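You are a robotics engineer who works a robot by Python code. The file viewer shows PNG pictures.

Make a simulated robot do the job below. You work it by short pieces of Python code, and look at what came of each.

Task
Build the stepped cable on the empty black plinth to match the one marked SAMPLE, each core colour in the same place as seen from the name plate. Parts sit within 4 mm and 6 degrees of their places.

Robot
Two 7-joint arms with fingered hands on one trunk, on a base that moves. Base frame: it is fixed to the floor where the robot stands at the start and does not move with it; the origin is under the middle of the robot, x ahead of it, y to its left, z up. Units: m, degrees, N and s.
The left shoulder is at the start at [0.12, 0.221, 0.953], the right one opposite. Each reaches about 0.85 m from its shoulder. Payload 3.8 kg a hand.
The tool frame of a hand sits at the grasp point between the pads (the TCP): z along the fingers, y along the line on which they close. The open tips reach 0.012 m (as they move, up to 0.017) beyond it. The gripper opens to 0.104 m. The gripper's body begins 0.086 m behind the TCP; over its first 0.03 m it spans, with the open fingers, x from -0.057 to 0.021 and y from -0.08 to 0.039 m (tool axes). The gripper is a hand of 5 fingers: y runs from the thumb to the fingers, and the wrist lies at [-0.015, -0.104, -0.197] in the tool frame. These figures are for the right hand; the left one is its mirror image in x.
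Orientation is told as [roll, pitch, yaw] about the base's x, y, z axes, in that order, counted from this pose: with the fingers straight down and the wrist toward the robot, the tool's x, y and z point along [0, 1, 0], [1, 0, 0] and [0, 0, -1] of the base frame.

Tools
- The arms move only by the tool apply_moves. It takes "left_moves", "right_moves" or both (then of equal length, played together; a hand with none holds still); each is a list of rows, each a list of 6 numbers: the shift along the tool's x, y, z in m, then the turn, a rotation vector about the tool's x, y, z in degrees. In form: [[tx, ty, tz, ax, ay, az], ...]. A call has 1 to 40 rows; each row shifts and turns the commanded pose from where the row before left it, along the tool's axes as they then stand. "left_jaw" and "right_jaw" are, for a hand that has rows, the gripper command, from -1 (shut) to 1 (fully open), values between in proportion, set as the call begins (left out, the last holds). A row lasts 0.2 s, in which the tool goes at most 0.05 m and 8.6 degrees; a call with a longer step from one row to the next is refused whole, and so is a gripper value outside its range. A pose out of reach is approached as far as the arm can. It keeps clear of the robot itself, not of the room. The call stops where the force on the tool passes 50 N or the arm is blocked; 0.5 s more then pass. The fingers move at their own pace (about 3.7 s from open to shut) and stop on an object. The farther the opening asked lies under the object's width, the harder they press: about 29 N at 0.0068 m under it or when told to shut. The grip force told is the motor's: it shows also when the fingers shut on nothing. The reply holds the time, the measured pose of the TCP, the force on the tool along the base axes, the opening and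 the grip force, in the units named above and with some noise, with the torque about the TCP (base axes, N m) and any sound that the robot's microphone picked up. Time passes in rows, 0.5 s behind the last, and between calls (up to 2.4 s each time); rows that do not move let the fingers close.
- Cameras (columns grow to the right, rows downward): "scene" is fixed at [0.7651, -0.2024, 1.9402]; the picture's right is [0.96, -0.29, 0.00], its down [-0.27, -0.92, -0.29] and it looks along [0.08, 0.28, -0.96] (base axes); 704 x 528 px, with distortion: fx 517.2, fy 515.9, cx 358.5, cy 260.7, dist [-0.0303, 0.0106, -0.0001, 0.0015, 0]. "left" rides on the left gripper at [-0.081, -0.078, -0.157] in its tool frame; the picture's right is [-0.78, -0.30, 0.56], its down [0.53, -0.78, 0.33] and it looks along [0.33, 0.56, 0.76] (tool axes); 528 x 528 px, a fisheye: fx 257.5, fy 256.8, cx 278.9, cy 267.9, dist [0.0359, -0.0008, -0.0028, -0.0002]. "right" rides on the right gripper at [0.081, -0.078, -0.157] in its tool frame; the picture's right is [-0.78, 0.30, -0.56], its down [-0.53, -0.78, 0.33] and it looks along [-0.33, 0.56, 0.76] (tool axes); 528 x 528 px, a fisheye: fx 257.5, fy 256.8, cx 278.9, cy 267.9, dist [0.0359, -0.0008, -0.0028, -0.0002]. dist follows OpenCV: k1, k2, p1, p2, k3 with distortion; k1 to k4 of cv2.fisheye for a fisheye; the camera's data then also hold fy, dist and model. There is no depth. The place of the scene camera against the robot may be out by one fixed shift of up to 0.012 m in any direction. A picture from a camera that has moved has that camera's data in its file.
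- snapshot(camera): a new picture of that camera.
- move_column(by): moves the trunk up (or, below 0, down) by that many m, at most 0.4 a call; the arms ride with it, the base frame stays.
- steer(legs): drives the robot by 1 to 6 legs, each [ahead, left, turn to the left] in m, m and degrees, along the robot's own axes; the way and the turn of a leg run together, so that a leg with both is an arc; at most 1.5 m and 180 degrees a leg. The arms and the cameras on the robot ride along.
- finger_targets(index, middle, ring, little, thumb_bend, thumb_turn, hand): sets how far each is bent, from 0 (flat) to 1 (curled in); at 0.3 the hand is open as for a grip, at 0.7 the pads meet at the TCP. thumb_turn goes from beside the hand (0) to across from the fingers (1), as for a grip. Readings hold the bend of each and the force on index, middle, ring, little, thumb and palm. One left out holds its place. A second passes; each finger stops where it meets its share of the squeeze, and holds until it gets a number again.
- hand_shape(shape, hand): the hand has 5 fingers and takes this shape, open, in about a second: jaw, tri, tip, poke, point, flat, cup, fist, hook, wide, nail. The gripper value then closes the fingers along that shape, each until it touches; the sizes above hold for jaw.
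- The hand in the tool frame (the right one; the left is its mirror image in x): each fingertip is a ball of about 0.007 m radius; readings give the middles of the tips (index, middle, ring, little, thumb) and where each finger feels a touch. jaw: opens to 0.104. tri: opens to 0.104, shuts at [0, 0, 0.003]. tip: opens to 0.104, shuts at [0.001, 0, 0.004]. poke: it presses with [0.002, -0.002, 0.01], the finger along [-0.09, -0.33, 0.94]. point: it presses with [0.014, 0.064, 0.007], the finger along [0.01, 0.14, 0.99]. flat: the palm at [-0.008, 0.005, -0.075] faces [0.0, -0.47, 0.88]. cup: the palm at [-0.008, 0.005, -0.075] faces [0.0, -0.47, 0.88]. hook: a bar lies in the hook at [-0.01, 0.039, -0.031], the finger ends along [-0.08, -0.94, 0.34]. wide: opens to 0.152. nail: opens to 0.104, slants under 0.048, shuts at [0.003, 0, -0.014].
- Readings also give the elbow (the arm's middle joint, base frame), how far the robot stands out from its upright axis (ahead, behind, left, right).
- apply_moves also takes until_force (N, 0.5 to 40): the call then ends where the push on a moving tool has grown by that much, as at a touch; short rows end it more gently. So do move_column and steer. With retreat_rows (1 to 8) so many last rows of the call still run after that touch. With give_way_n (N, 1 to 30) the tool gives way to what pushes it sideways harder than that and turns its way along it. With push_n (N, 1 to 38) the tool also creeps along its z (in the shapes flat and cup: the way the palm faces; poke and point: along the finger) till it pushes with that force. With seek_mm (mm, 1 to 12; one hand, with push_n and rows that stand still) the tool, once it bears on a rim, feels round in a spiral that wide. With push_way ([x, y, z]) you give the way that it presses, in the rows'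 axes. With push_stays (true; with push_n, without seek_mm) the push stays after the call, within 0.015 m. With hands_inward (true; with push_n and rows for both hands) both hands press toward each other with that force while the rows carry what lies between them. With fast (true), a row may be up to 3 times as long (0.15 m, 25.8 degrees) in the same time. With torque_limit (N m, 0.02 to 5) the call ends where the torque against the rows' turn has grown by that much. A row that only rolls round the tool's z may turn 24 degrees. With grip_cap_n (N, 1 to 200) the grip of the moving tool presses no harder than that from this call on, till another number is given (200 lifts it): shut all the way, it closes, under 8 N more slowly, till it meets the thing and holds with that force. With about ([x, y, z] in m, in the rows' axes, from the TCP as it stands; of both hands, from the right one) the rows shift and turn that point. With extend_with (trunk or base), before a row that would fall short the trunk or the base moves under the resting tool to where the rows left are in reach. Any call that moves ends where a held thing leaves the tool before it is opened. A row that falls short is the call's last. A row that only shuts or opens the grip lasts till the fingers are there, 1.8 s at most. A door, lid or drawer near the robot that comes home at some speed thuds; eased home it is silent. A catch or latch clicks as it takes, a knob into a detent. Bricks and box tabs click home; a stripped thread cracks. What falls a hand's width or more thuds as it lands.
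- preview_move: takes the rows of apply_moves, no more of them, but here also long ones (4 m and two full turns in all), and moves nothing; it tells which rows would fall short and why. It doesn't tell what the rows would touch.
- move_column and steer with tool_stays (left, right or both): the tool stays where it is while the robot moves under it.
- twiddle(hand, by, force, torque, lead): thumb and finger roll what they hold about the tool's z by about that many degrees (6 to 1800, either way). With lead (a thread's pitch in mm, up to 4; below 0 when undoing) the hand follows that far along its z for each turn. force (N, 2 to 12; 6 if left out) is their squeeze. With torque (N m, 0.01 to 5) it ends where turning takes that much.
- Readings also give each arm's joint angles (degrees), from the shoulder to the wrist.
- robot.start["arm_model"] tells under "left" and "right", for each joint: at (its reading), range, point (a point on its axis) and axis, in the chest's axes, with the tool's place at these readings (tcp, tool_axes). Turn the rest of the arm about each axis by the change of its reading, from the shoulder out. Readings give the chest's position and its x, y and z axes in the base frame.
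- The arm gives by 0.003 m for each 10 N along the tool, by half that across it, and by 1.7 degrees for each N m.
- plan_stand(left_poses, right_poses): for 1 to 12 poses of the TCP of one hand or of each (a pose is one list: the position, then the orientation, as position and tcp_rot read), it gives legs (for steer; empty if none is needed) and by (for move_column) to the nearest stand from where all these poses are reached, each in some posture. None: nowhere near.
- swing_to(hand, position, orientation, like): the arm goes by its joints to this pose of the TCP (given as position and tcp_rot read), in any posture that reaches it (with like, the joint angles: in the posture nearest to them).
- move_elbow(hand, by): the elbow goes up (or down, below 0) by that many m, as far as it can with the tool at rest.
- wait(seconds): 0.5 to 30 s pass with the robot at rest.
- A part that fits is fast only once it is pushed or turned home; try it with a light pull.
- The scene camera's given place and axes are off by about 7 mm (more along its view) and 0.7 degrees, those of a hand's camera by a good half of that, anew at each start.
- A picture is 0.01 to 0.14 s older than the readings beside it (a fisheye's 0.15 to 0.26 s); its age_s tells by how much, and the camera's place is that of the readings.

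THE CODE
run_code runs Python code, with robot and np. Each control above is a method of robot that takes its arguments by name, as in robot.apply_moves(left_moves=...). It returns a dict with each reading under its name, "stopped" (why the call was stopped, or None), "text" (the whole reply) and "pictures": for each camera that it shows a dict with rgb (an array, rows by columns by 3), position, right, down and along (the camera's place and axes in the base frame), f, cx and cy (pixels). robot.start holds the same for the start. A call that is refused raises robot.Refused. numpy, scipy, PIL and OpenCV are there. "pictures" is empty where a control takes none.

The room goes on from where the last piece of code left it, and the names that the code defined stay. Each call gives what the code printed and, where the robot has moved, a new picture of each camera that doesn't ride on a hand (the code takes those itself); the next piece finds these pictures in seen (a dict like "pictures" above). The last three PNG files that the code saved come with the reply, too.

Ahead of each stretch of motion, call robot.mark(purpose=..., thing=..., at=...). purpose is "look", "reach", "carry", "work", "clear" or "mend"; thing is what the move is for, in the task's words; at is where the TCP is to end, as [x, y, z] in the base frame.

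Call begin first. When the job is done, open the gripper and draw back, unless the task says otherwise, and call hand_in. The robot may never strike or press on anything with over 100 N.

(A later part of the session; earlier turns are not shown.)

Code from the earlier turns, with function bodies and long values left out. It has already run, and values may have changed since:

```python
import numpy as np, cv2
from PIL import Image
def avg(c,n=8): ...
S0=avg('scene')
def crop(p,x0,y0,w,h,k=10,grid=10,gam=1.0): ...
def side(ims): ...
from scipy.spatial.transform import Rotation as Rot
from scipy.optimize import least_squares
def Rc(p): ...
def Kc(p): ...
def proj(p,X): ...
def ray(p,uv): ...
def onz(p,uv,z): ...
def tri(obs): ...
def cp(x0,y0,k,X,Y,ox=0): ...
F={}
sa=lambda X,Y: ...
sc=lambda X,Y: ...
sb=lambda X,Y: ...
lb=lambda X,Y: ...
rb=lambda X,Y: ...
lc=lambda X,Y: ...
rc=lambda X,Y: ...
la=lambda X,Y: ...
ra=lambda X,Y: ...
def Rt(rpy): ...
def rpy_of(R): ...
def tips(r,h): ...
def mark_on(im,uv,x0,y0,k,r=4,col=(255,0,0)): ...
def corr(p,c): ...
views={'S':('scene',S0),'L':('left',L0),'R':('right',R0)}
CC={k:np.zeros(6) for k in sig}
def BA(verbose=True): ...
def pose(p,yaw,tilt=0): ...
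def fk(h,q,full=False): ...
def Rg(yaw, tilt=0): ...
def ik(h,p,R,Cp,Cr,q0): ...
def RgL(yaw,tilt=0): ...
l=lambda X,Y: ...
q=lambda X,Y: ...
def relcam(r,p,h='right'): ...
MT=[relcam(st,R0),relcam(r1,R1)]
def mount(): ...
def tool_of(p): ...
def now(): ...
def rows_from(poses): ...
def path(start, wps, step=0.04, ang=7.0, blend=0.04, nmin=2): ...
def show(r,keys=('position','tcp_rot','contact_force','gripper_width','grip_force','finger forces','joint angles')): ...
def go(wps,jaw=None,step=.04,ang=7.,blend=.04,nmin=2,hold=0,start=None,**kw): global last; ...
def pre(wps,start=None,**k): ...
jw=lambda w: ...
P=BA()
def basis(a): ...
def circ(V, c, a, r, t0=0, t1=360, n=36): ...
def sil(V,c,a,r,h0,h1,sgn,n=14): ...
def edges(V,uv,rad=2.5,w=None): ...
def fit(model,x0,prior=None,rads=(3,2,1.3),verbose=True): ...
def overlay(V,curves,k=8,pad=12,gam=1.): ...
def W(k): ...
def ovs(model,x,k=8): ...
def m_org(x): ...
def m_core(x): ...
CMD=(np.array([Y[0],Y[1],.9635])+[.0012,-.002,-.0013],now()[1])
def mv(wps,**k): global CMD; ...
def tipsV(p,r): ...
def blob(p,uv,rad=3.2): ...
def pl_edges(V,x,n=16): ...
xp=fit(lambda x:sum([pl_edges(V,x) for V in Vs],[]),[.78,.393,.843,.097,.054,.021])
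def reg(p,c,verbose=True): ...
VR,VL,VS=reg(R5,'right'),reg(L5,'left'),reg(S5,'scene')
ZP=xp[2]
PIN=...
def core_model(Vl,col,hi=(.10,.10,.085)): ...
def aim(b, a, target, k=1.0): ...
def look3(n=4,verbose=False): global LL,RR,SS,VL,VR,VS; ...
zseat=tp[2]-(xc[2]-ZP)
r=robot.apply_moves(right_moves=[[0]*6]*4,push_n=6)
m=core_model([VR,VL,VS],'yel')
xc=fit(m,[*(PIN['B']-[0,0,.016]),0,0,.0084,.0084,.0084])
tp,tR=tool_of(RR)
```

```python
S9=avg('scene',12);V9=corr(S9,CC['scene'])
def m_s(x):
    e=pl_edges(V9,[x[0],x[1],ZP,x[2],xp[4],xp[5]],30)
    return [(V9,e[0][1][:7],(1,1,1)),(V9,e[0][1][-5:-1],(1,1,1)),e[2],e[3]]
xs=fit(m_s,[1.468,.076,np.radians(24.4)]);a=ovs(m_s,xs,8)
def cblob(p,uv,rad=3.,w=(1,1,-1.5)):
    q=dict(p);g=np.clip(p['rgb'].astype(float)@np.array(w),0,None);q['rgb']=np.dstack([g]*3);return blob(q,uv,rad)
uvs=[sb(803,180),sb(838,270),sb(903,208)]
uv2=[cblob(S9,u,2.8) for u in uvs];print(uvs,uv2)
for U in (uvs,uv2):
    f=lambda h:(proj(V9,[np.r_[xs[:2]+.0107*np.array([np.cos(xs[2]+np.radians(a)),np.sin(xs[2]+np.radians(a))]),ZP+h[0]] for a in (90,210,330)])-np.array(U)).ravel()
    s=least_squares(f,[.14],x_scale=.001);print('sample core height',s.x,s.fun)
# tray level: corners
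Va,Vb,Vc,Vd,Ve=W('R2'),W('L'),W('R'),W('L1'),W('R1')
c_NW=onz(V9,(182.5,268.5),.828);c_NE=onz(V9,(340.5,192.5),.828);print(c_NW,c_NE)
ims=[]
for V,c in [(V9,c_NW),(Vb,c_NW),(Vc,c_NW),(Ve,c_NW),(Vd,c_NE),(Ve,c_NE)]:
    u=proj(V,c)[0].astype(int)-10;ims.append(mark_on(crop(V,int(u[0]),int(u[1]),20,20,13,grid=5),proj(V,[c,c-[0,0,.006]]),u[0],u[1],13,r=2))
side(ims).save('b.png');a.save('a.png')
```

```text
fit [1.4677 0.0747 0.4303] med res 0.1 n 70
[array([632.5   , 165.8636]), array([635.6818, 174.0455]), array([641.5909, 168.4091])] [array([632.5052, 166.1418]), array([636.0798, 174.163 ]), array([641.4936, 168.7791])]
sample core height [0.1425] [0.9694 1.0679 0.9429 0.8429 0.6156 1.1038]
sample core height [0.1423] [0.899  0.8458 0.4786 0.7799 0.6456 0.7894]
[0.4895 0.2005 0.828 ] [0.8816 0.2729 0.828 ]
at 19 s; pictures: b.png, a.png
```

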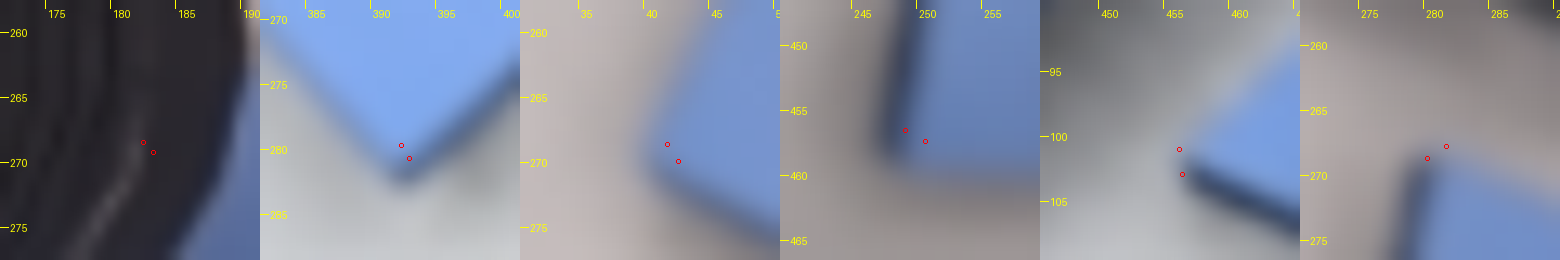

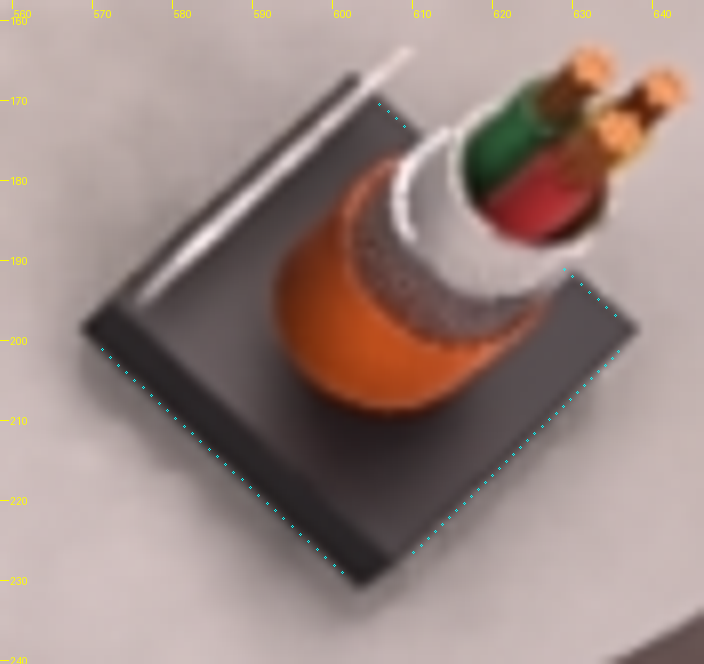

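```python
def go(wps,jaw=None,step=.04,ang=7.,blend=.04,nmin=2,hold=0,start=None,wait=0,**kw):
    global last
    rows=[[0.]*6]*wait+rows_from(path(start or now(),wps,step,ang,blend,nmin))+[[0.]*6]*hold
    if jaw is not None:kw['right_jaw']=float(jaw)
    last=robot.apply_moves(right_moves=rows,**kw);show(last)
    p=robot.snapshot(camera='right')['pictures']['right'];MT.append(relcam(last,p))
    a,b=tool_of(p);print('   tool',a,np.round(rpy_of(b),2),'err mm',np.round((a-wps[-1][0])*1000,1),'rows',len(rows),[l for l in last['text'].split('\n') if not l.startswith(('left','right','chest','clock','trunk','robot x','stands','stopped'))])
    return last
def cmd_est():
    t=robot.preview_move(right_moves=[[0]*6])['text'];import ast
    T=np.array(ast.literal_eval(t[t.index('[['):t.index(']]')+2]));return T
fl=lambda v:[float(x) for x in v]
CMD=now();T=cmd_est();pc=(T-np.array(r['right_fingertips'])@CMD[1].T).mean(0);print(CMD[0],pc)
Rd=P['red']
def gp(T,yaw,z): return (np.r_[(T-Rg(yaw)@[.0003,-.0015,0])[:2],z],Rg(yaw))
robot.mark(purpose='clear',thing='yellow core',at=fl(CMD[0]+[0,0,.045]))
r=robot.apply_moves(right_moves=[[0]*6],right_jaw=jw(.032));show(r)
look3();crop(LL,410,70,84,110,7,gam=.8).save('b.png')
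```

```text
[0.7894 0.3865 0.9776] [0.7894 0.3858 0.9752]
t 21.9 stopped: None | position=[0.79, 0.3858, 0.9785] tcp_rot=[0.3, -1.3, -15.3] contact_force=[0.9, -0.3, -0.6] gripper_width=0.0344 grip_force=0.0 finger forces=[0.0, 0.0, 0.0, 0.0, 0.1, 0.1] joint angles=[135.6, 24.0, -83.2, 79.8, -108.8, 95.6, -112.8]
at 22 s; pictures: scene, b.png
```

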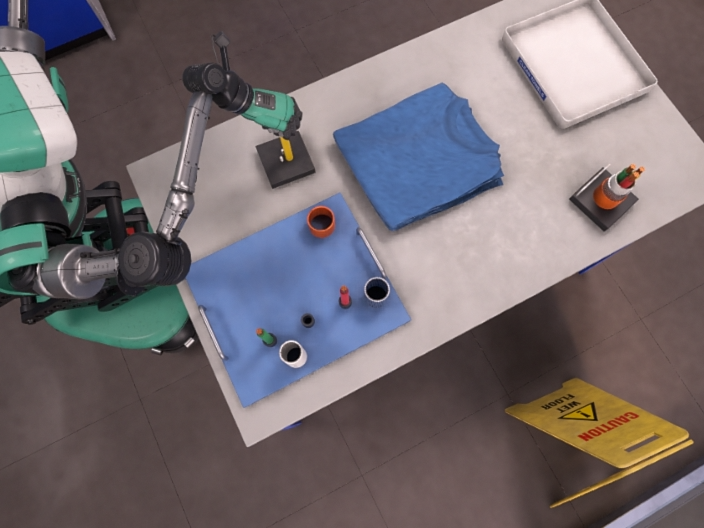

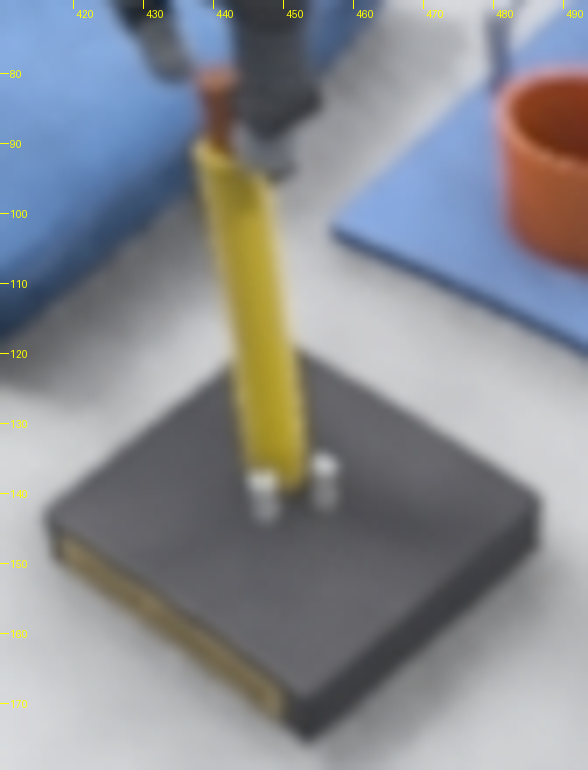

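```python
import ast
def cmd(r):
    def T(row):
        t=robot.preview_move(right_moves=[row])['text'];return np.array(ast.literal_eval(t[t.index('[['):t.index(']]')+2]))
    T0=T([0]*6)
    try:
        ex=(T([-.2,0,0,0,0,0])-T([.1,0,0,0,0,0])).mean(0)/.3;ey=(T([0,.05,0,0,0,0])-T([0,-.15,0,0,0,0])).mean(0)/.2
        assert abs(np.linalg.norm(ex)-1)<.01 and abs(np.linalg.norm(ey)-1)<.01
        u,_,vt=np.linalg.svd(np.c_[ex,ey,np.cross(ex,ey)]);R=u@vt
    except Exception as e: print('no orientation',repr(e));R=now()[1]
    return (T0-np.array(r['right_fingertips'])@R.T).mean(0),R
CMD=cmd(r);print(CMD[0],rpy_of(CMD[1]),now()[0],rpy_of(now()[1]))
g=gp(Rd,-45,.963)
robot.mark(purpose='reach',thing='red core',at=fl(g[0]))
r=mv([(np.r_[CMD[0][:2],1.035],CMD[1]),gp(Rd,-45,1.025),g],step=.04,blend=.03,hold=1)
R6=avg('right',3);V=corr(R6,CC['right'])
im=crop(R6,220,250,110,110,8);mark_on(im,proj(V,tipsV(R6,r)),220,250,8,r=60);mark_on(im,proj(V,[Rd,Rd-[0,0,.021]]),220,250,8);im.save('b.png')
LL=avg('left',4);SS=avg('scene',4);VL,VS=reg(LL,'left'),reg(SS,'scene')
T=np.r_[PIN['B'][:2],ZP+.142]
side([mark_on(crop(LL,425,70,40,80,10),proj(VL,T),425,70,10,r=2),mark_on(crop(SS,265,115,40,60,12),proj(VS,T),265,115,12,r=2)]).save('a.png')
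```

```text
[0.7805 0.3592 1.0385] [-179.6952   -1.4318  -15.0404] [0.7904 0.3854 0.9794] [  0.2493  -1.4203 -15.2007]
t 26.3 stopped: stopped in row 16 (right hand): the arm was blocked (forearm on something outside); the commanded pose is now the measured one | position=[0.8912, 0.5258, 0.9901] tcp_rot=[90.1, 12.7, 0.7] contact_force=[-0.7, 0.1, 0.2] gripper_width=0.0346 grip_force=0.0 finger forces=[0.0, 0.1, 0.0, 0.0, 0.0, 0.0] joint angles=[100.7, 21.7, -59.1, 66.3, -78.5, 30.6, -111.9]
   tool [0.8916 0.5242 0.9894] [90.12 12.71  0.78] err mm [ 77.4 506.1  26.4] rows 31 ['the right forearm leant on something, up to 25 N', 'stops so far: 1']
fit [-0.      0.0004 -0.0001 -0.0015 -0.0055  0.0018] med res 0.1 n 101
fit [ 0.0001 -0.     -0.      0.0001  0.     -0.0013] med res 0.12 n 85
at 26 s; pictures: scene, b.png, a.png
```

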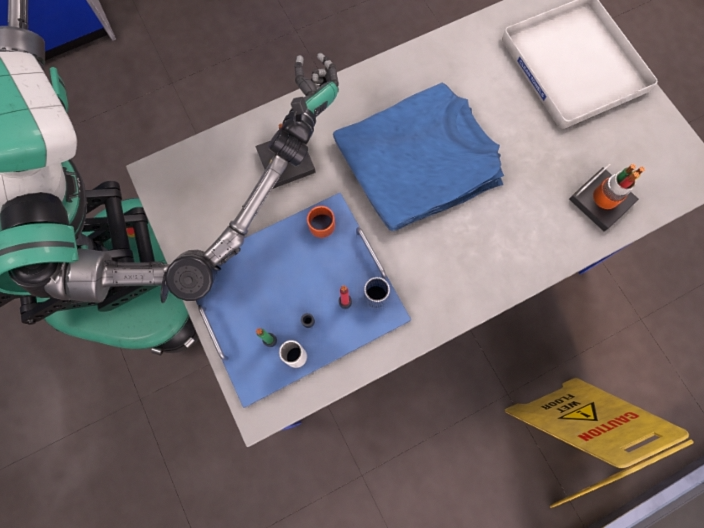

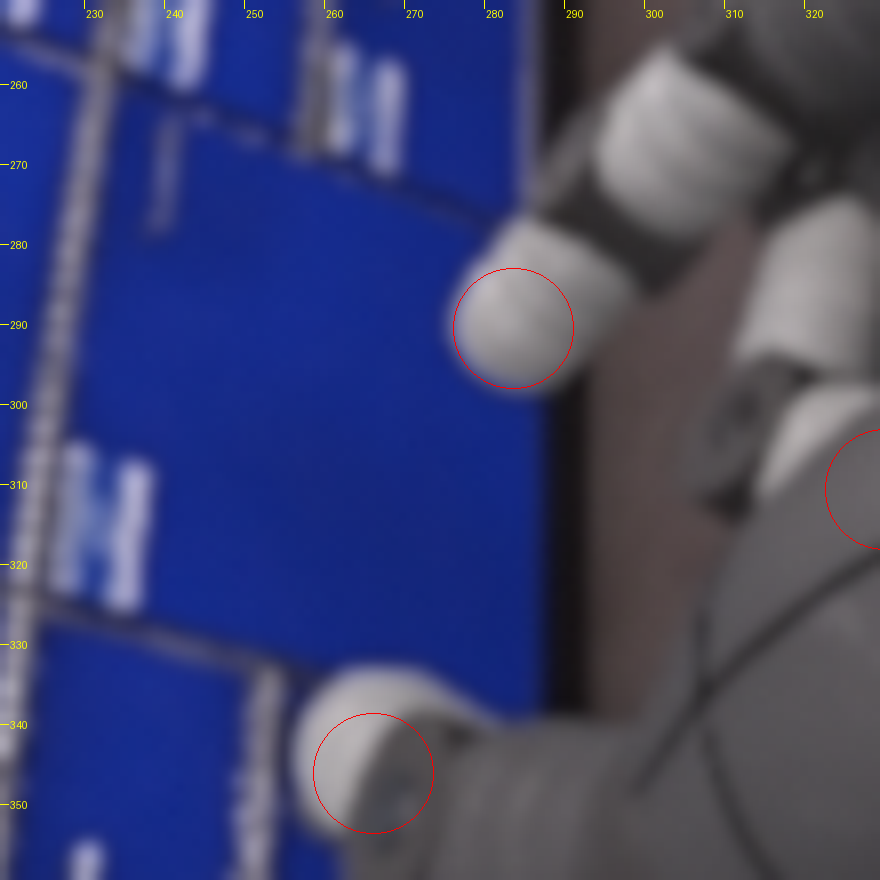

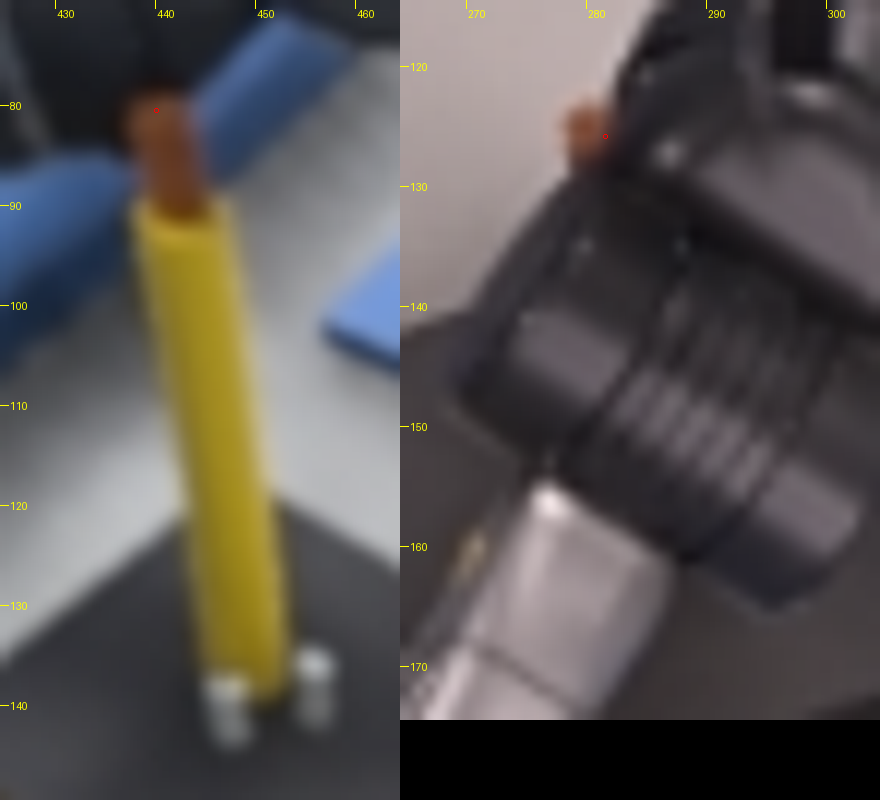

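```python
print(r['text'])
crop(LL,330,0,198,190,6,gam=.7).save('a.png')
crop(SS,150,40,260,340,4,gam=.8).save('b.png')
Image.fromarray(R6['rgb']).resize((1056,1056),Image.LANCZOS).save('c.png')
Cp=np.array(r['chest position']);Cr=np.array(r['chest axes']).T
print(Cp+fk('right',r['right_joint angles'],True)[2]@Cr.T)
```

```text
clock: 26.3
left_position: [0.5363, 0.7452, 1.1054]
left_tcp_rot: [0.1, 0.1, -0.1]
left_contact_force: [-0.3, -0.9, 0.7]
left_ft_torque: [-0.01, -0.03, 0.0]
left_gripper_width: 0.1036
left_grip_force: 0.0
left_shape: jaw
left_bend: [0.3, 0.3, 0.3, 0.3, 0.3, 0.97]
left_finger forces: [0.0, 0.1, 0.0, 0.0, 0.0, 0.0]
left_fingertips: [[-0.0056, 0.0582, 0.003], [0.0111, 0.0592, 0.0043], [0.0279, 0.0598, 0.0], [0.0434, 0.058, -0.0194], [-0.0001, -0.0582, 0.0016]]
left_joint angles: [154.5, 68.7, -66.3, 109.9, 101.8, -115.4, 44.2]
left_elbow: [0.3365, 0.9415, 1.046]
right_position: [0.8912, 0.5258, 0.9901]
right_tcp_rot: [90.1, 12.7, 0.7]
right_contact_force: [-0.7, 0.1, 0.2]
right_ft_torque: [0.05, -0.02, -0.02]
right_gripper_width: 0.0346
right_grip_force: 0.0
right_shape: tip
right_bend: [0.58, 0.93, 0.95, 0.96, 0.57, 1.0]
right_finger forces: [0.0, 0.1, 0.0, 0.0, 0.0, 0.0]
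right_fingertips: [[0.0004, 0.0233, 0.0042], [-0.008, -0.0035, -0.047], [-0.0256, -0.0065, -0.0549], [-0.0374, -0.0091, -0.0626], [-0.0005, -0.0244, 0.0036]]
right_joint angles: [100.7, 21.7, -59.1, 66.3, -78.5, 30.6, -111.9]
right_elbow: [0.5251, 0.1535, 0.9068]
right joints allow a turn about the tool's z of: [50.0, -30.0]
the right forearm leant on something, up to 25 N
trunk travel left (down, up): [-0.061, 0.395]
robot x, y, heading: [0.1217, 0.4629, 0.1]
stands out: [0.817, 0.366, 0.556, 0.385]
chest position: [0.2095, 0.4605, 0.9664]
chest axes: [[0.9191, 0.0001, -0.3941], [-0.0002, 1.0, 0.0], [0.3941, 0.0001, 0.9191]]
stops so far: 1
stopped in row 16 (right hand): the arm was blocked (forearm on something outside); the commanded pose is now the measured one
[[0.246  0.3084 0.9509]
 [0.246  0.2393 0.9509]
 [0.3255 0.207  0.9333]
 [0.5234 0.155  0.905 ]
 [0.6216 0.1965 0.9276]
 [0.7889 0.3262 0.998 ]
 [0.8207 0.3705 0.9908]]
at 26 s; pictures: a.png, b.png, c.png
```

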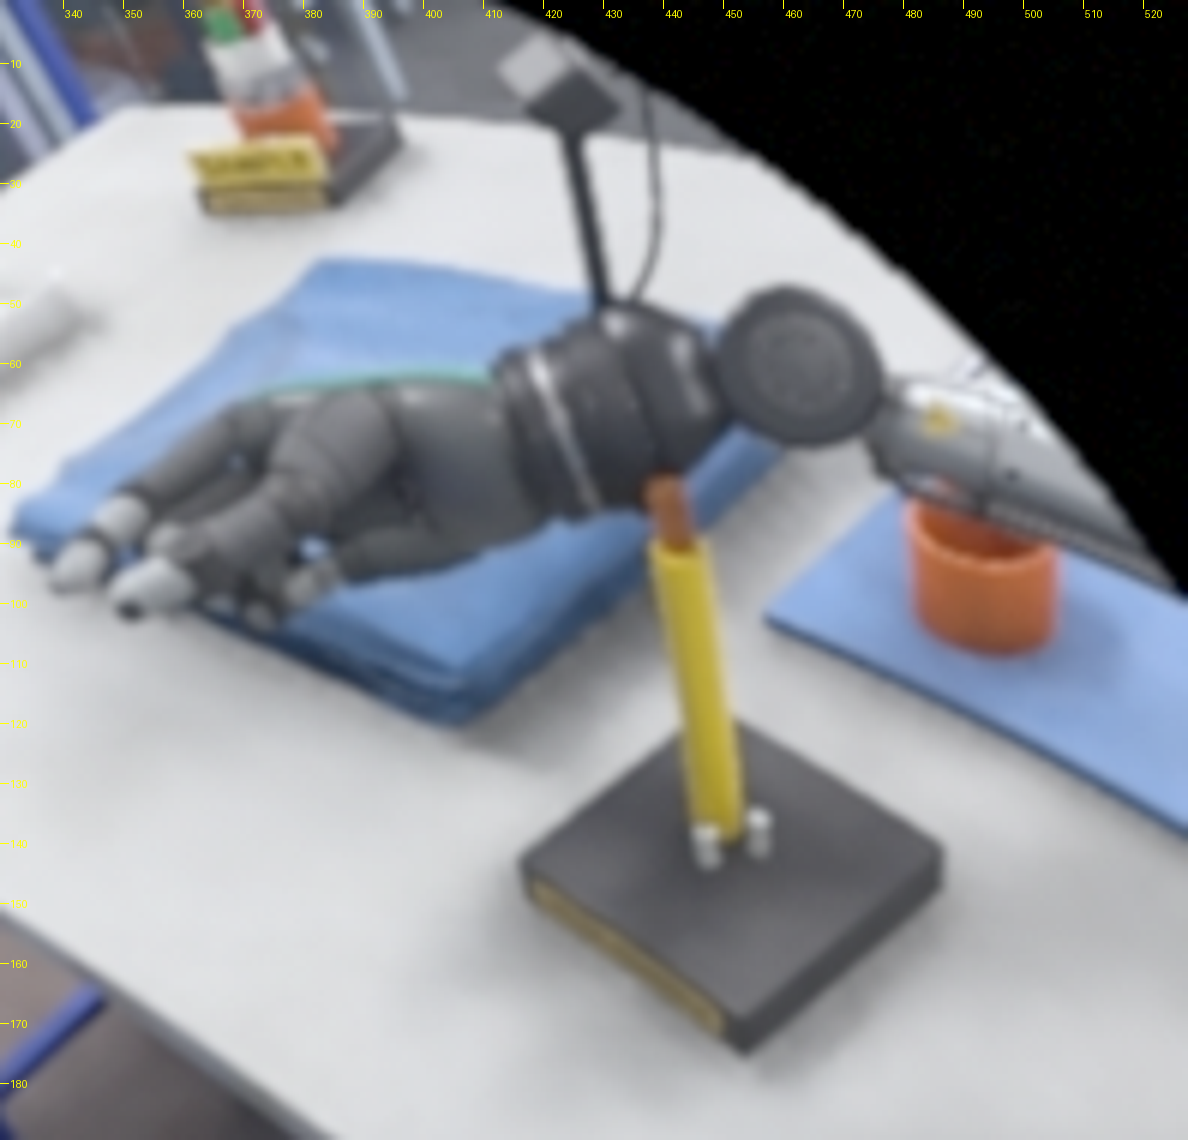

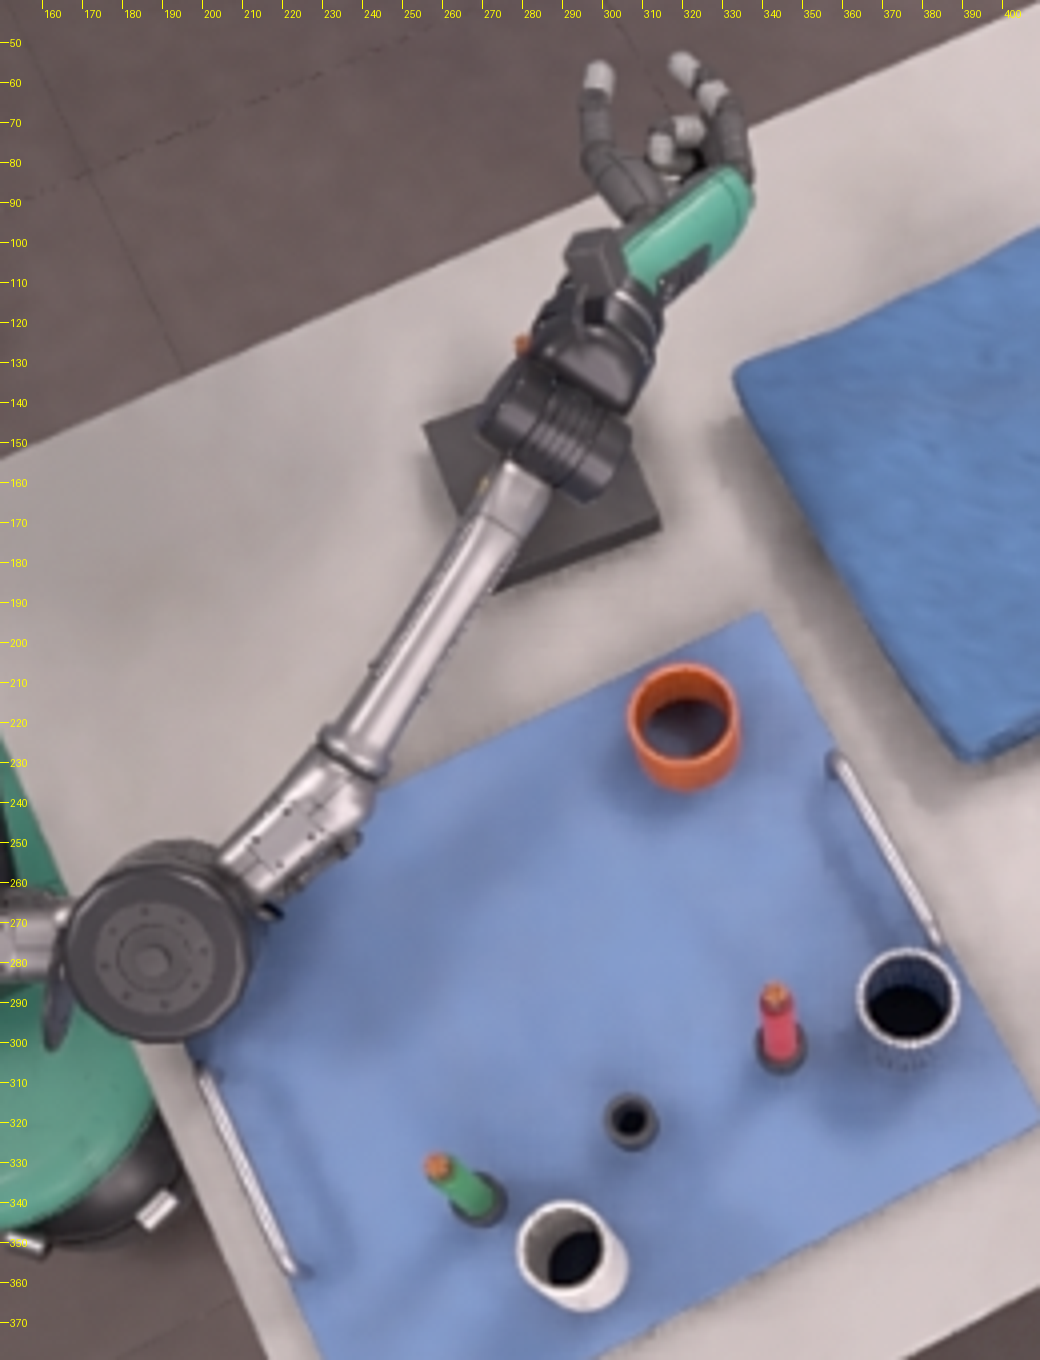

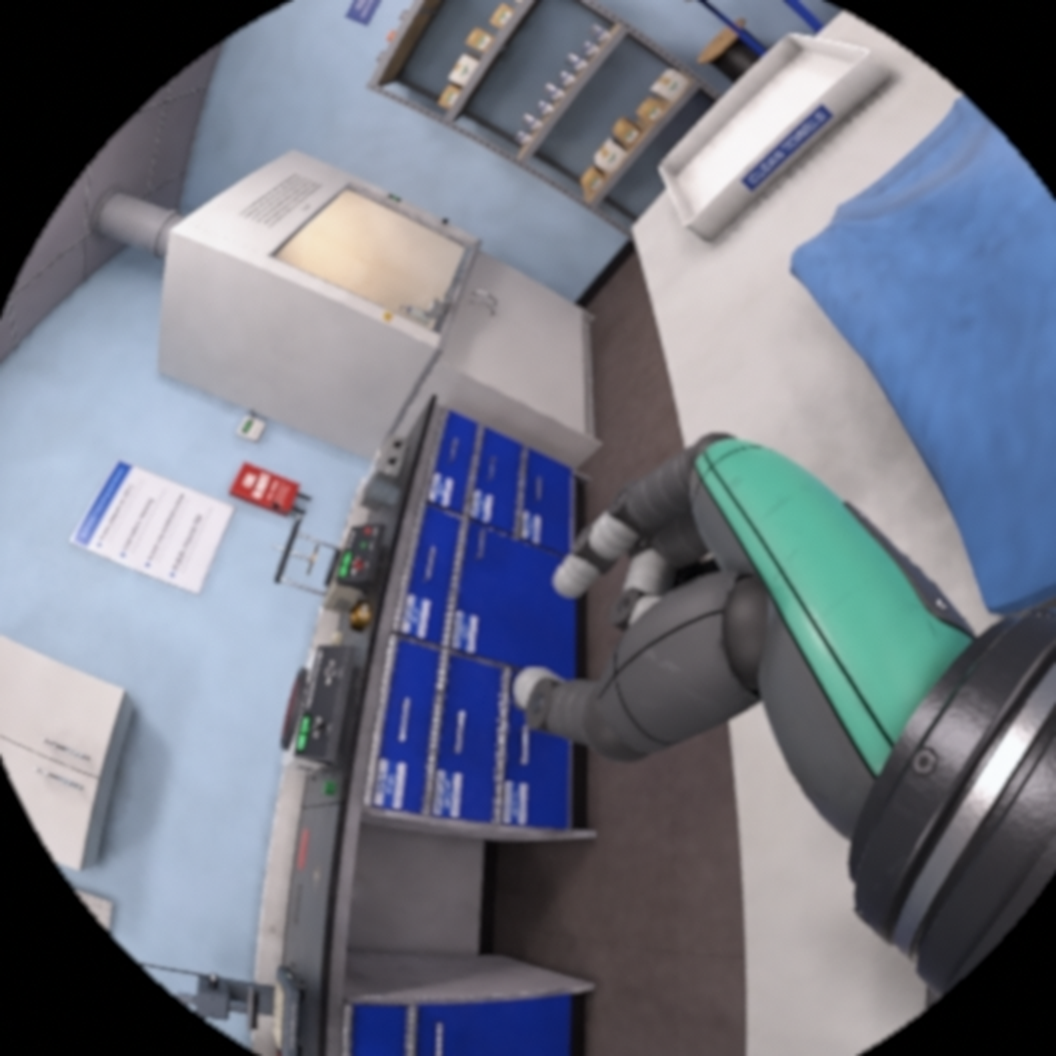

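```python
def cmd(r):
    def T(row):
        t=robot.preview_move(right_moves=[row])['text'];return np.array(ast.literal_eval(t[t.index('[['):t.index(']]')+2]))
    T0=T([0]*6)
    ex=(T([.1,0,0,0,0,0])-T([-.2,0,0,0,0,0])).mean(0)/.3;ey=(T([0,.05,0,0,0,0])-T([0,-.15,0,0,0,0])).mean(0)/.2
    u,_,vt=np.linalg.svd(np.c_[ex,ey,np.cross(ex,ey)]);R=u@vt
    if np.degrees(Rot.from_matrix(R.T@now()[1]).magnitude())>1.5: print('measured orientation used');R=now()[1]
    return (T0-np.array(r['right_fingertips'])@R.T).mean(0),R
def mv(wps,**k):
    global CMD
    a,b=now()
    assert np.linalg.norm(a-CMD[0])<.007 and np.degrees(Rot.from_matrix(b.T@CMD[1]).magnitude())<2,'start pose does not match'
    r=go(wps,start=CMD,**k)
    CMD=(np.array(wps[-1][0],float),wps[-1][1]) if not (r['stopped'] or 'push_n' in k or 'give_way_n' in k) else cmd(r)
    return r
def sim(q,poses,every=1,quiet=False):
    q=np.array(q,float);out=[]
    for i,(p,R) in enumerate(poses):
        pc=Cr.T@(p-Cp);Rch=Cr.T@R
        for _ in range(4):
            def e(q):a,b=fk('right',q);return np.r_[pc-a,Rot.from_matrix(Rch@b.T).as_rotvec()]
            e0=e(q);J=np.array([(e0-e(q+.01*np.eye(7)[j]))/.01 for j in range(7)]).T
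            q=q+np.linalg.pinv(J)@e0
        pts=Cp+fk('right',q,True)[2]@Cr.T;out.append(np.r_[q,pts[3]])
        if not quiet and (i%every==0 or i==len(poses)-1):print(i,np.round(p,3),np.round(rpy_of(R)),np.round(q),'elb',np.round(pts[3],3),'wr',np.round(pts[6],3))
    return np.array(out)
CMD=cmd(r);print(CMD[0],rpy_of(CMD[1]))
d=np.abs(SS['rgb'].astype(int)-S0['rgb']).max(2);Image.fromarray(np.clip(d*4,0,255).astype(np.uint8)).resize((1408,1056)).save('a.png')
w1=(CMD[0]+[.008,-.02,.07],Rt([75,10,-2]))
sim(r['right_joint angles'],path(CMD,[w1],step=.02,ang=4));print()
sim(r['right_joint angles'],path(CMD,[w1,gp(Rd,-45,1.05),g]),2);
```

```text
[0.8903 0.5248 0.9904] [90.0268 12.652   0.6464]
0 [0.89  0.525 0.99 ] [90. 13.  1.] [ 101.   22.  -59.   67.  -79.   30. -111.] elb [0.523 0.153 0.905] wr [0.819 0.371 0.991]
1 [0.891 0.523 0.995] [89. 12.  0.] [ 102.   22.  -60.   66.  -79.   32. -111.] elb [0.524 0.153 0.911] wr [0.82  0.369 0.999]
2 [0.892 0.52  1.008] [86. 12. -0.] [ 105.   22.  -60.   65.  -80.   34. -111.] elb [0.526 0.154 0.924] wr [0.821 0.366 1.017]
3 [0.894 0.515 1.025] [82. 11. -1.] [ 109.   21.  -61.   62.  -80.   38. -111.] elb [0.528 0.158 0.943] wr [0.823 0.362 1.045]
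4 [0.896 0.51  1.043] [79. 11. -1.] [ 113.   20.  -61.   59.  -81.   43. -112.] elb [0.529 0.163 0.962] wr [0.825 0.358 1.072]
5 [0.898 0.506 1.055] [76. 10. -2.] [ 115.   19.  -62.   56.  -81.   46. -113.] elb [0.53  0.169 0.975] wr [0.827 0.356 1.09 ]
6 [0.898 0.505 1.06 ] [75. 10. -2.] [ 116.   19.  -62.   55.  -81.   47. -114.] elb [0.53  0.171 0.981] wr [0.827 0.355 1.098]

0 [0.89  0.525 0.99 ] [90. 13.  1.] [ 101.   22.  -59.   67.  -79.   30. -111.] elb [0.523 0.153 0.905] wr [0.819 0.371 0.991]
2 [0.894 0.516 1.021] [83. 12. -1.] [ 108.   21.  -61.   63.  -80.   37. -111.] elb [0.527 0.157 0.939] wr [0.823 0.363 1.038]
4 [0.893 0.474 1.059] [70. 11. -5.] [ 119.   23.  -64.   58.  -83.   51. -111.] elb [0.523 0.15  0.99 ] wr [0.818 0.33  1.11 ]
6 [0.88  0.397 1.058] [ 58.  13. -12.] [ 124.   31.  -68.   62.  -86.   63. -108.] elb [0.504 0.114 1.013] wr [0.797 0.273 1.141]
8 [0.866 0.319 1.056] [ 46.  13. -20.] [ 130.   35.  -71.   62.  -89.   75. -110.] elb [0.487 0.093 1.033] wr [0.781 0.222 1.167]
10 [0.853 0.241 1.055] [ 33.  12. -28.] [ 135.   38.  -75.   59.  -93.   85. -115.] elb [0.473 0.082 1.05 ] wr [0.768 0.177 1.187]
12 [0.839 0.164 1.053] [ 21.   9. -35.] [ 140.   40.  -80.   56. -100.   92. -122.] elb [0.462 0.075 1.063] wr [0.76  0.134 1.2  ]
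14 [0.826 0.086 1.051] [ 10.   5. -41.] [ 143.   41.  -85.   52. -107.   96. -129.] elb [0.454 0.071 1.072] wr [0.755 0.094 1.205]
16 [0.815 0.024 1.035] [  1.   0. -45.] [ 143.   44.  -90.   53. -114.   96. -133.] elb [0.446 0.058 1.067] wr [0.753 0.061 1.188]
18 [0.814 0.018 0.974] [  0.   0. -45.] [ 139.   51.  -91.   65. -114.   92. -127.] elb [0.433 0.03  1.039] wr [0.753 0.058 1.127]
19 [0.814 0.018 0.963] [  0.   0. -45.] [ 138.   52.  -92.   67. -115.   92. -126.] elb [0.431 0.027 1.034] wr [0.753 0.058 1.116]
at 26 s; pictures: scene, a.png
```

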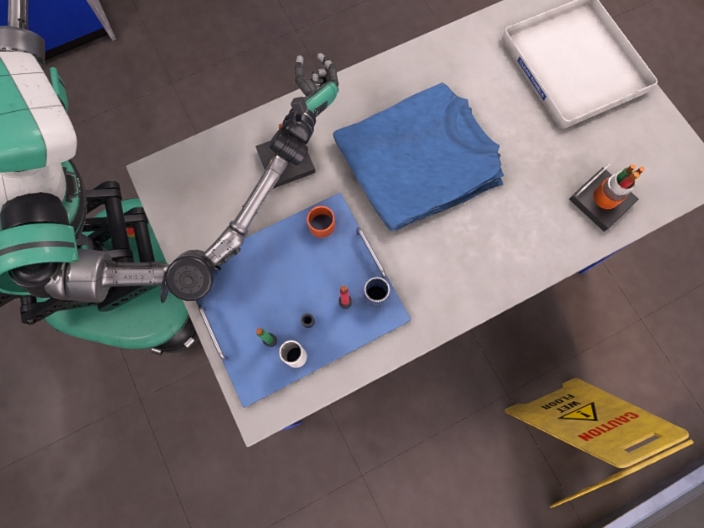

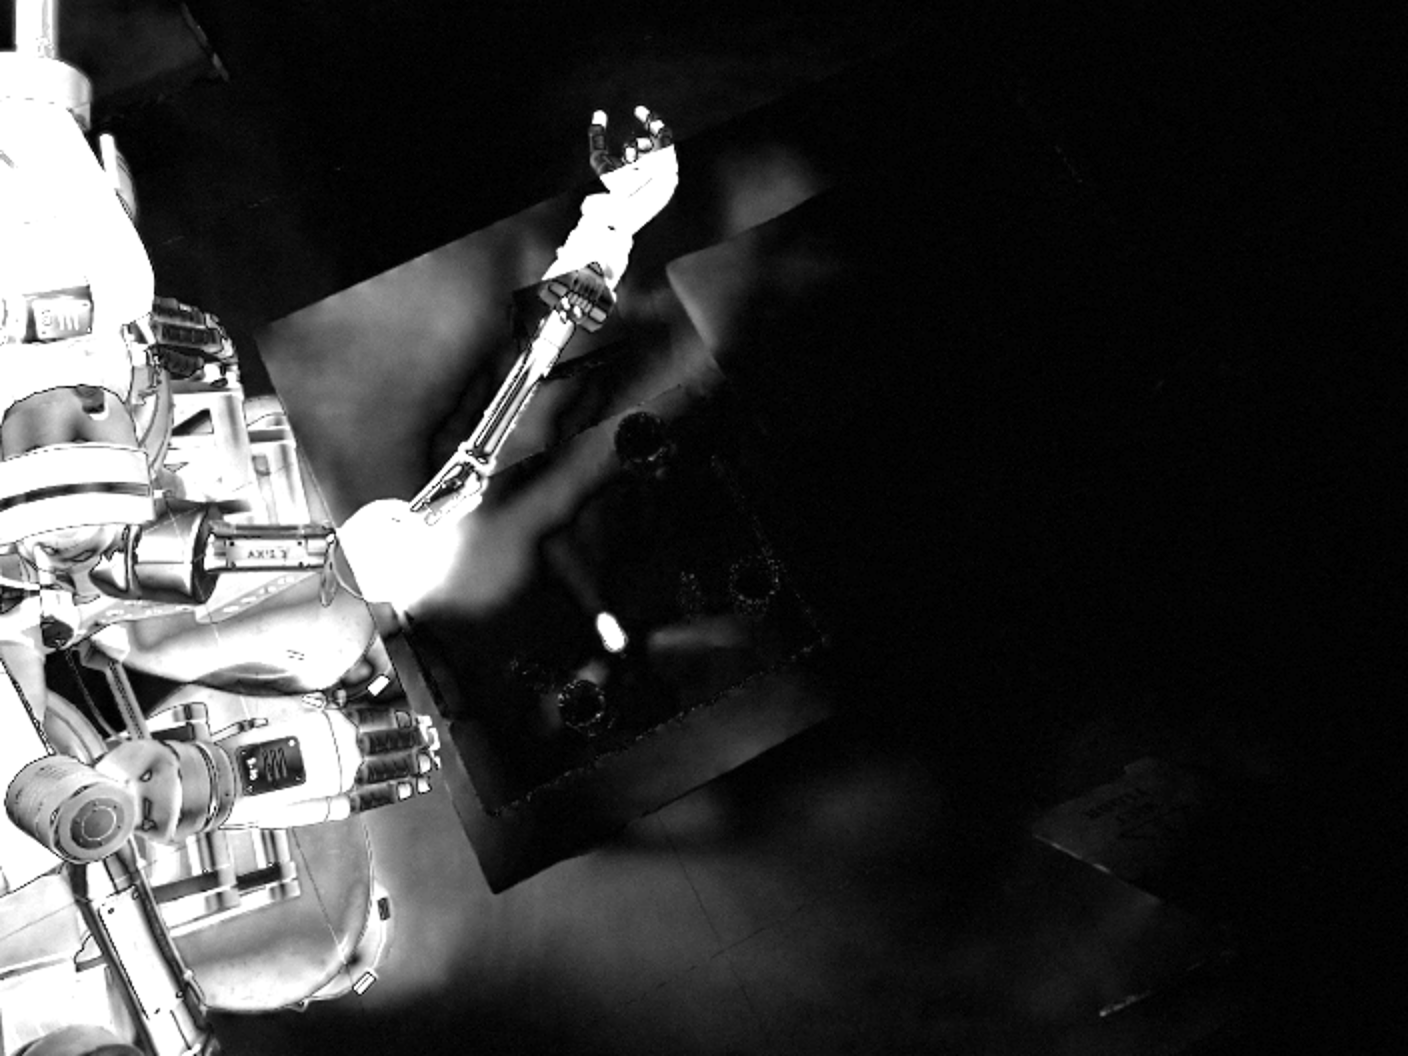

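```python
w1=(CMD[0]+[.008,-.025,.09],Rt([72,10,-2]))
wps=[w1,gp(Rd,-45,1.05),gp(Rd,-45,1.0)]
rows=rows_from(path(CMD,wps,step=.035,ang=6,blend=.03));print(robot.preview_move(right_moves=rows)['text'])
robot.mark(purpose='mend',thing='arm away from the yellow core and the tray, to above the red core',at=fl(wps[-1][0]))
r=mv(wps,step=.035,ang=6,blend=.03,hold=1);print(r['right_elbow'])
R6=avg('right',3);V=corr(R6,CC['right'])
im=crop(R6,200,250,130,110,8);mark_on(im,proj(V,tipsV(R6,r)),200,250,8,r=60);mark_on(im,proj(V,[Rd,Rd-[0,0,.021]]),200,250,8);im.save('b.png')
LL=avg('left',4);SS=avg('scene',4);VL,VS=reg(LL,'left'),reg(SS,'scene')
T=np.r_[PIN['B'][:2],ZP+.142]
side([mark_on(crop(LL,425,70,40,80,10),proj(VL,T),425,70,10,r=2),mark_on(crop(SS,265,115,40,60,12),proj(VS,T),265,115,12,r=2)]).save('a.png')
```

```text
every row is in reach
right fingertips at the last pose, as now bent (base frame): [[0.833, 0.002, 0.995], [0.807, 0.015, 1.047], [0.793, 0.005, 1.054], [0.783, -0.002, 1.061], [0.799, 0.035, 0.996]]
t 30.9 stopped: None | position=[0.8153, 0.0186, 0.9987] tcp_rot=[0.0, 0.0, -44.8] contact_force=[0.4, 0.2, 0.1] gripper_width=0.0346 grip_force=0.0 finger forces=[0.1, 0.0, 0.0, 0.0, 0.1, 0.0] joint angles=[139.4, 48.2, -89.1, 60.3, -115.4, 94.1, -130.1]
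   tool [0.8168 0.0192 0.9978] [  0.04  -0.07 -44.69] err mm [ 2.6  1.1 -2.2] rows 22 ['stops so far: 1']
[0.441, 0.0424, 1.0503]
fit [ 0.0001  0.0001  0.0002 -0.0019 -0.0046  0.0019] med res 0.09 n 100
fit [ 0.0001 -0.0001 -0.0001 -0.0003 -0.0001  0.0007] med res 0.09 n 102
at 31 s; pictures: scene, b.png, a.png
```

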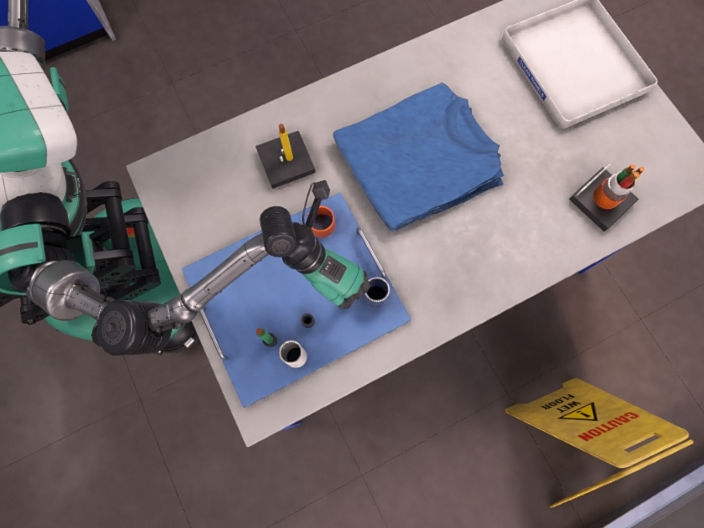

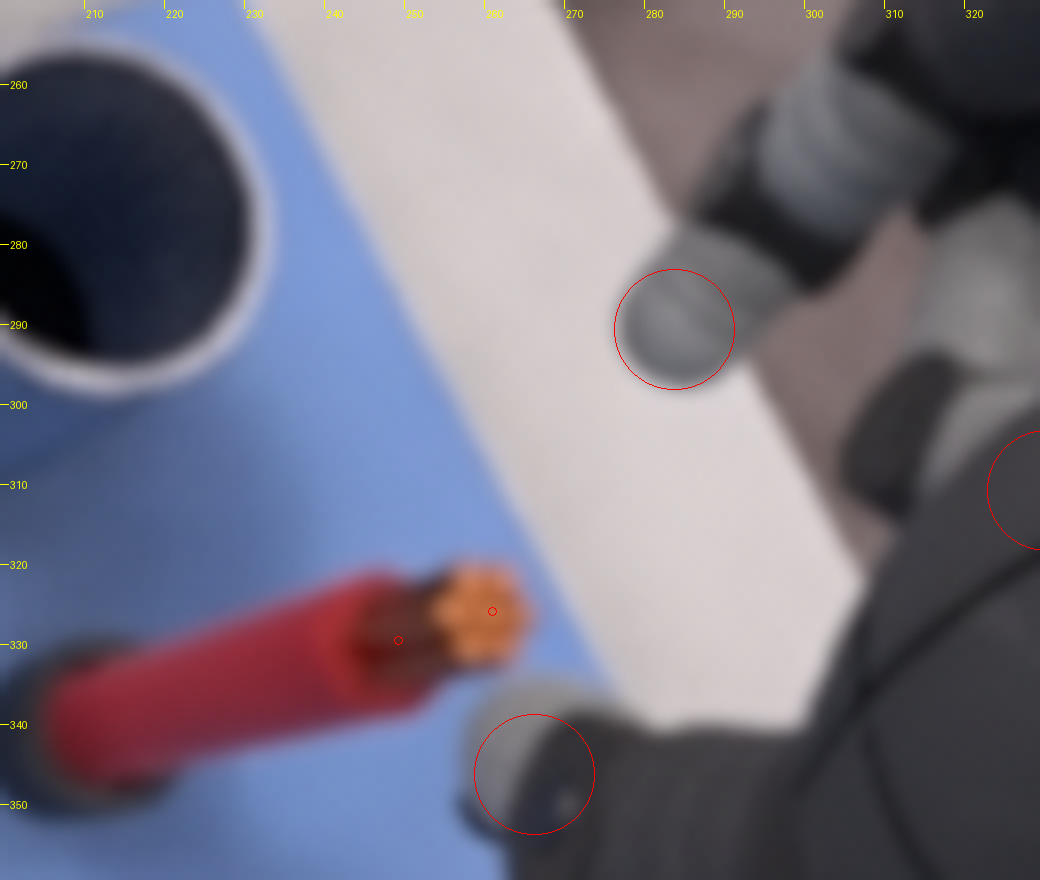

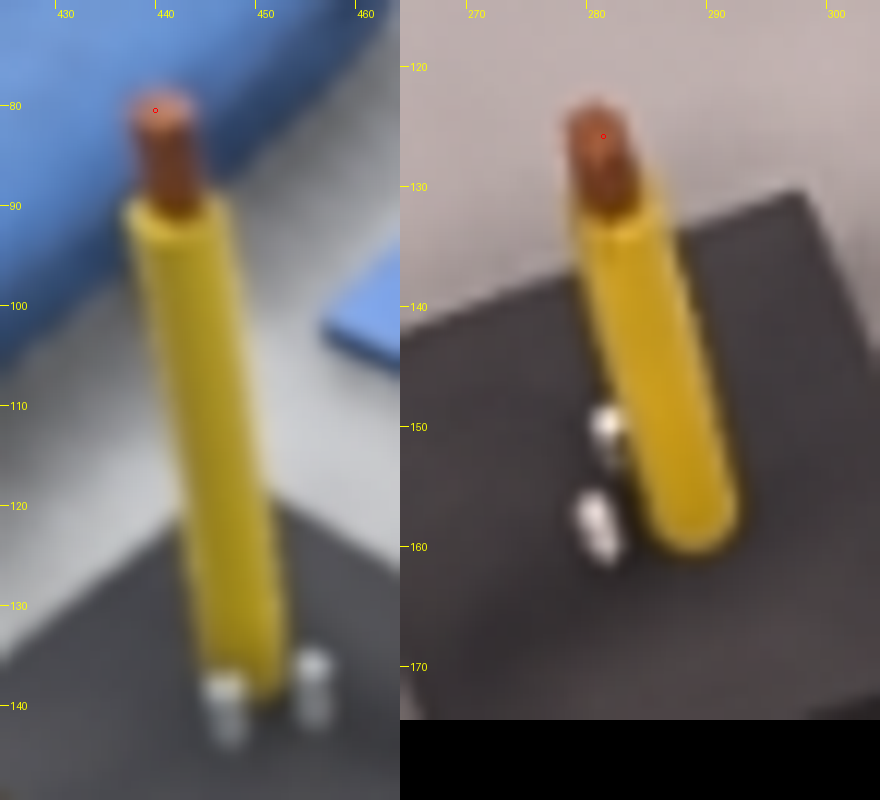

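```python
views['R6']=('right',R6);F['red']['R6']=cp(200,250,8,481,613)
obs=onz(V,F['red']['R6'],Rd[2]);print(obs,Rd)
CMD=cmd(r);print(CMD[0],rpy_of(CMD[1]))
Rd2=.7*obs+.3*Rd
g=gp(Rd2,-45,.963)
robot.mark(purpose='reach',thing='red core',at=fl(g[0]))
r=mv([g],step=.02,hold=1)
R7=avg('right',3);V=corr(R7,CC['right'])
im=crop(R7,200,250,130,110,8);mark_on(im,proj(V,tipsV(R7,r)),200,250,8,r=60);mark_on(im,proj(V,[Rd2,Rd2-[0,0,.021]]),200,250,8);mark_on(im,[(285.3,315.3)],200,250,8,col=(0,255,0));im.save('b.png')
```

```text
[0.8136 0.0207 0.9697] [0.8133 0.0193 0.9697]
[0.816  0.0183 0.9993] [  0.1908  -0.0001 -44.8919]
t 32.4 stopped: None | position=[0.8136, 0.0197, 0.9629] tcp_rot=[0.1, 0.1, -44.9] contact_force=[0.1, 0.2, 0.0] gripper_width=0.0346 grip_force=0.1 finger forces=[0.0, 0.0, 0.0, 0.1, 0.0, 0.0] joint angles=[138.1, 52.2, -92.4, 67.0, -114.0, 91.2, -125.9]
   tool [0.8141 0.0202 0.9617] [  0.11   0.08 -44.77] err mm [-0.2  1.2 -1.3] rows 5 ['stops so far: 1']
at 32 s; pictures: scene, b.png
```

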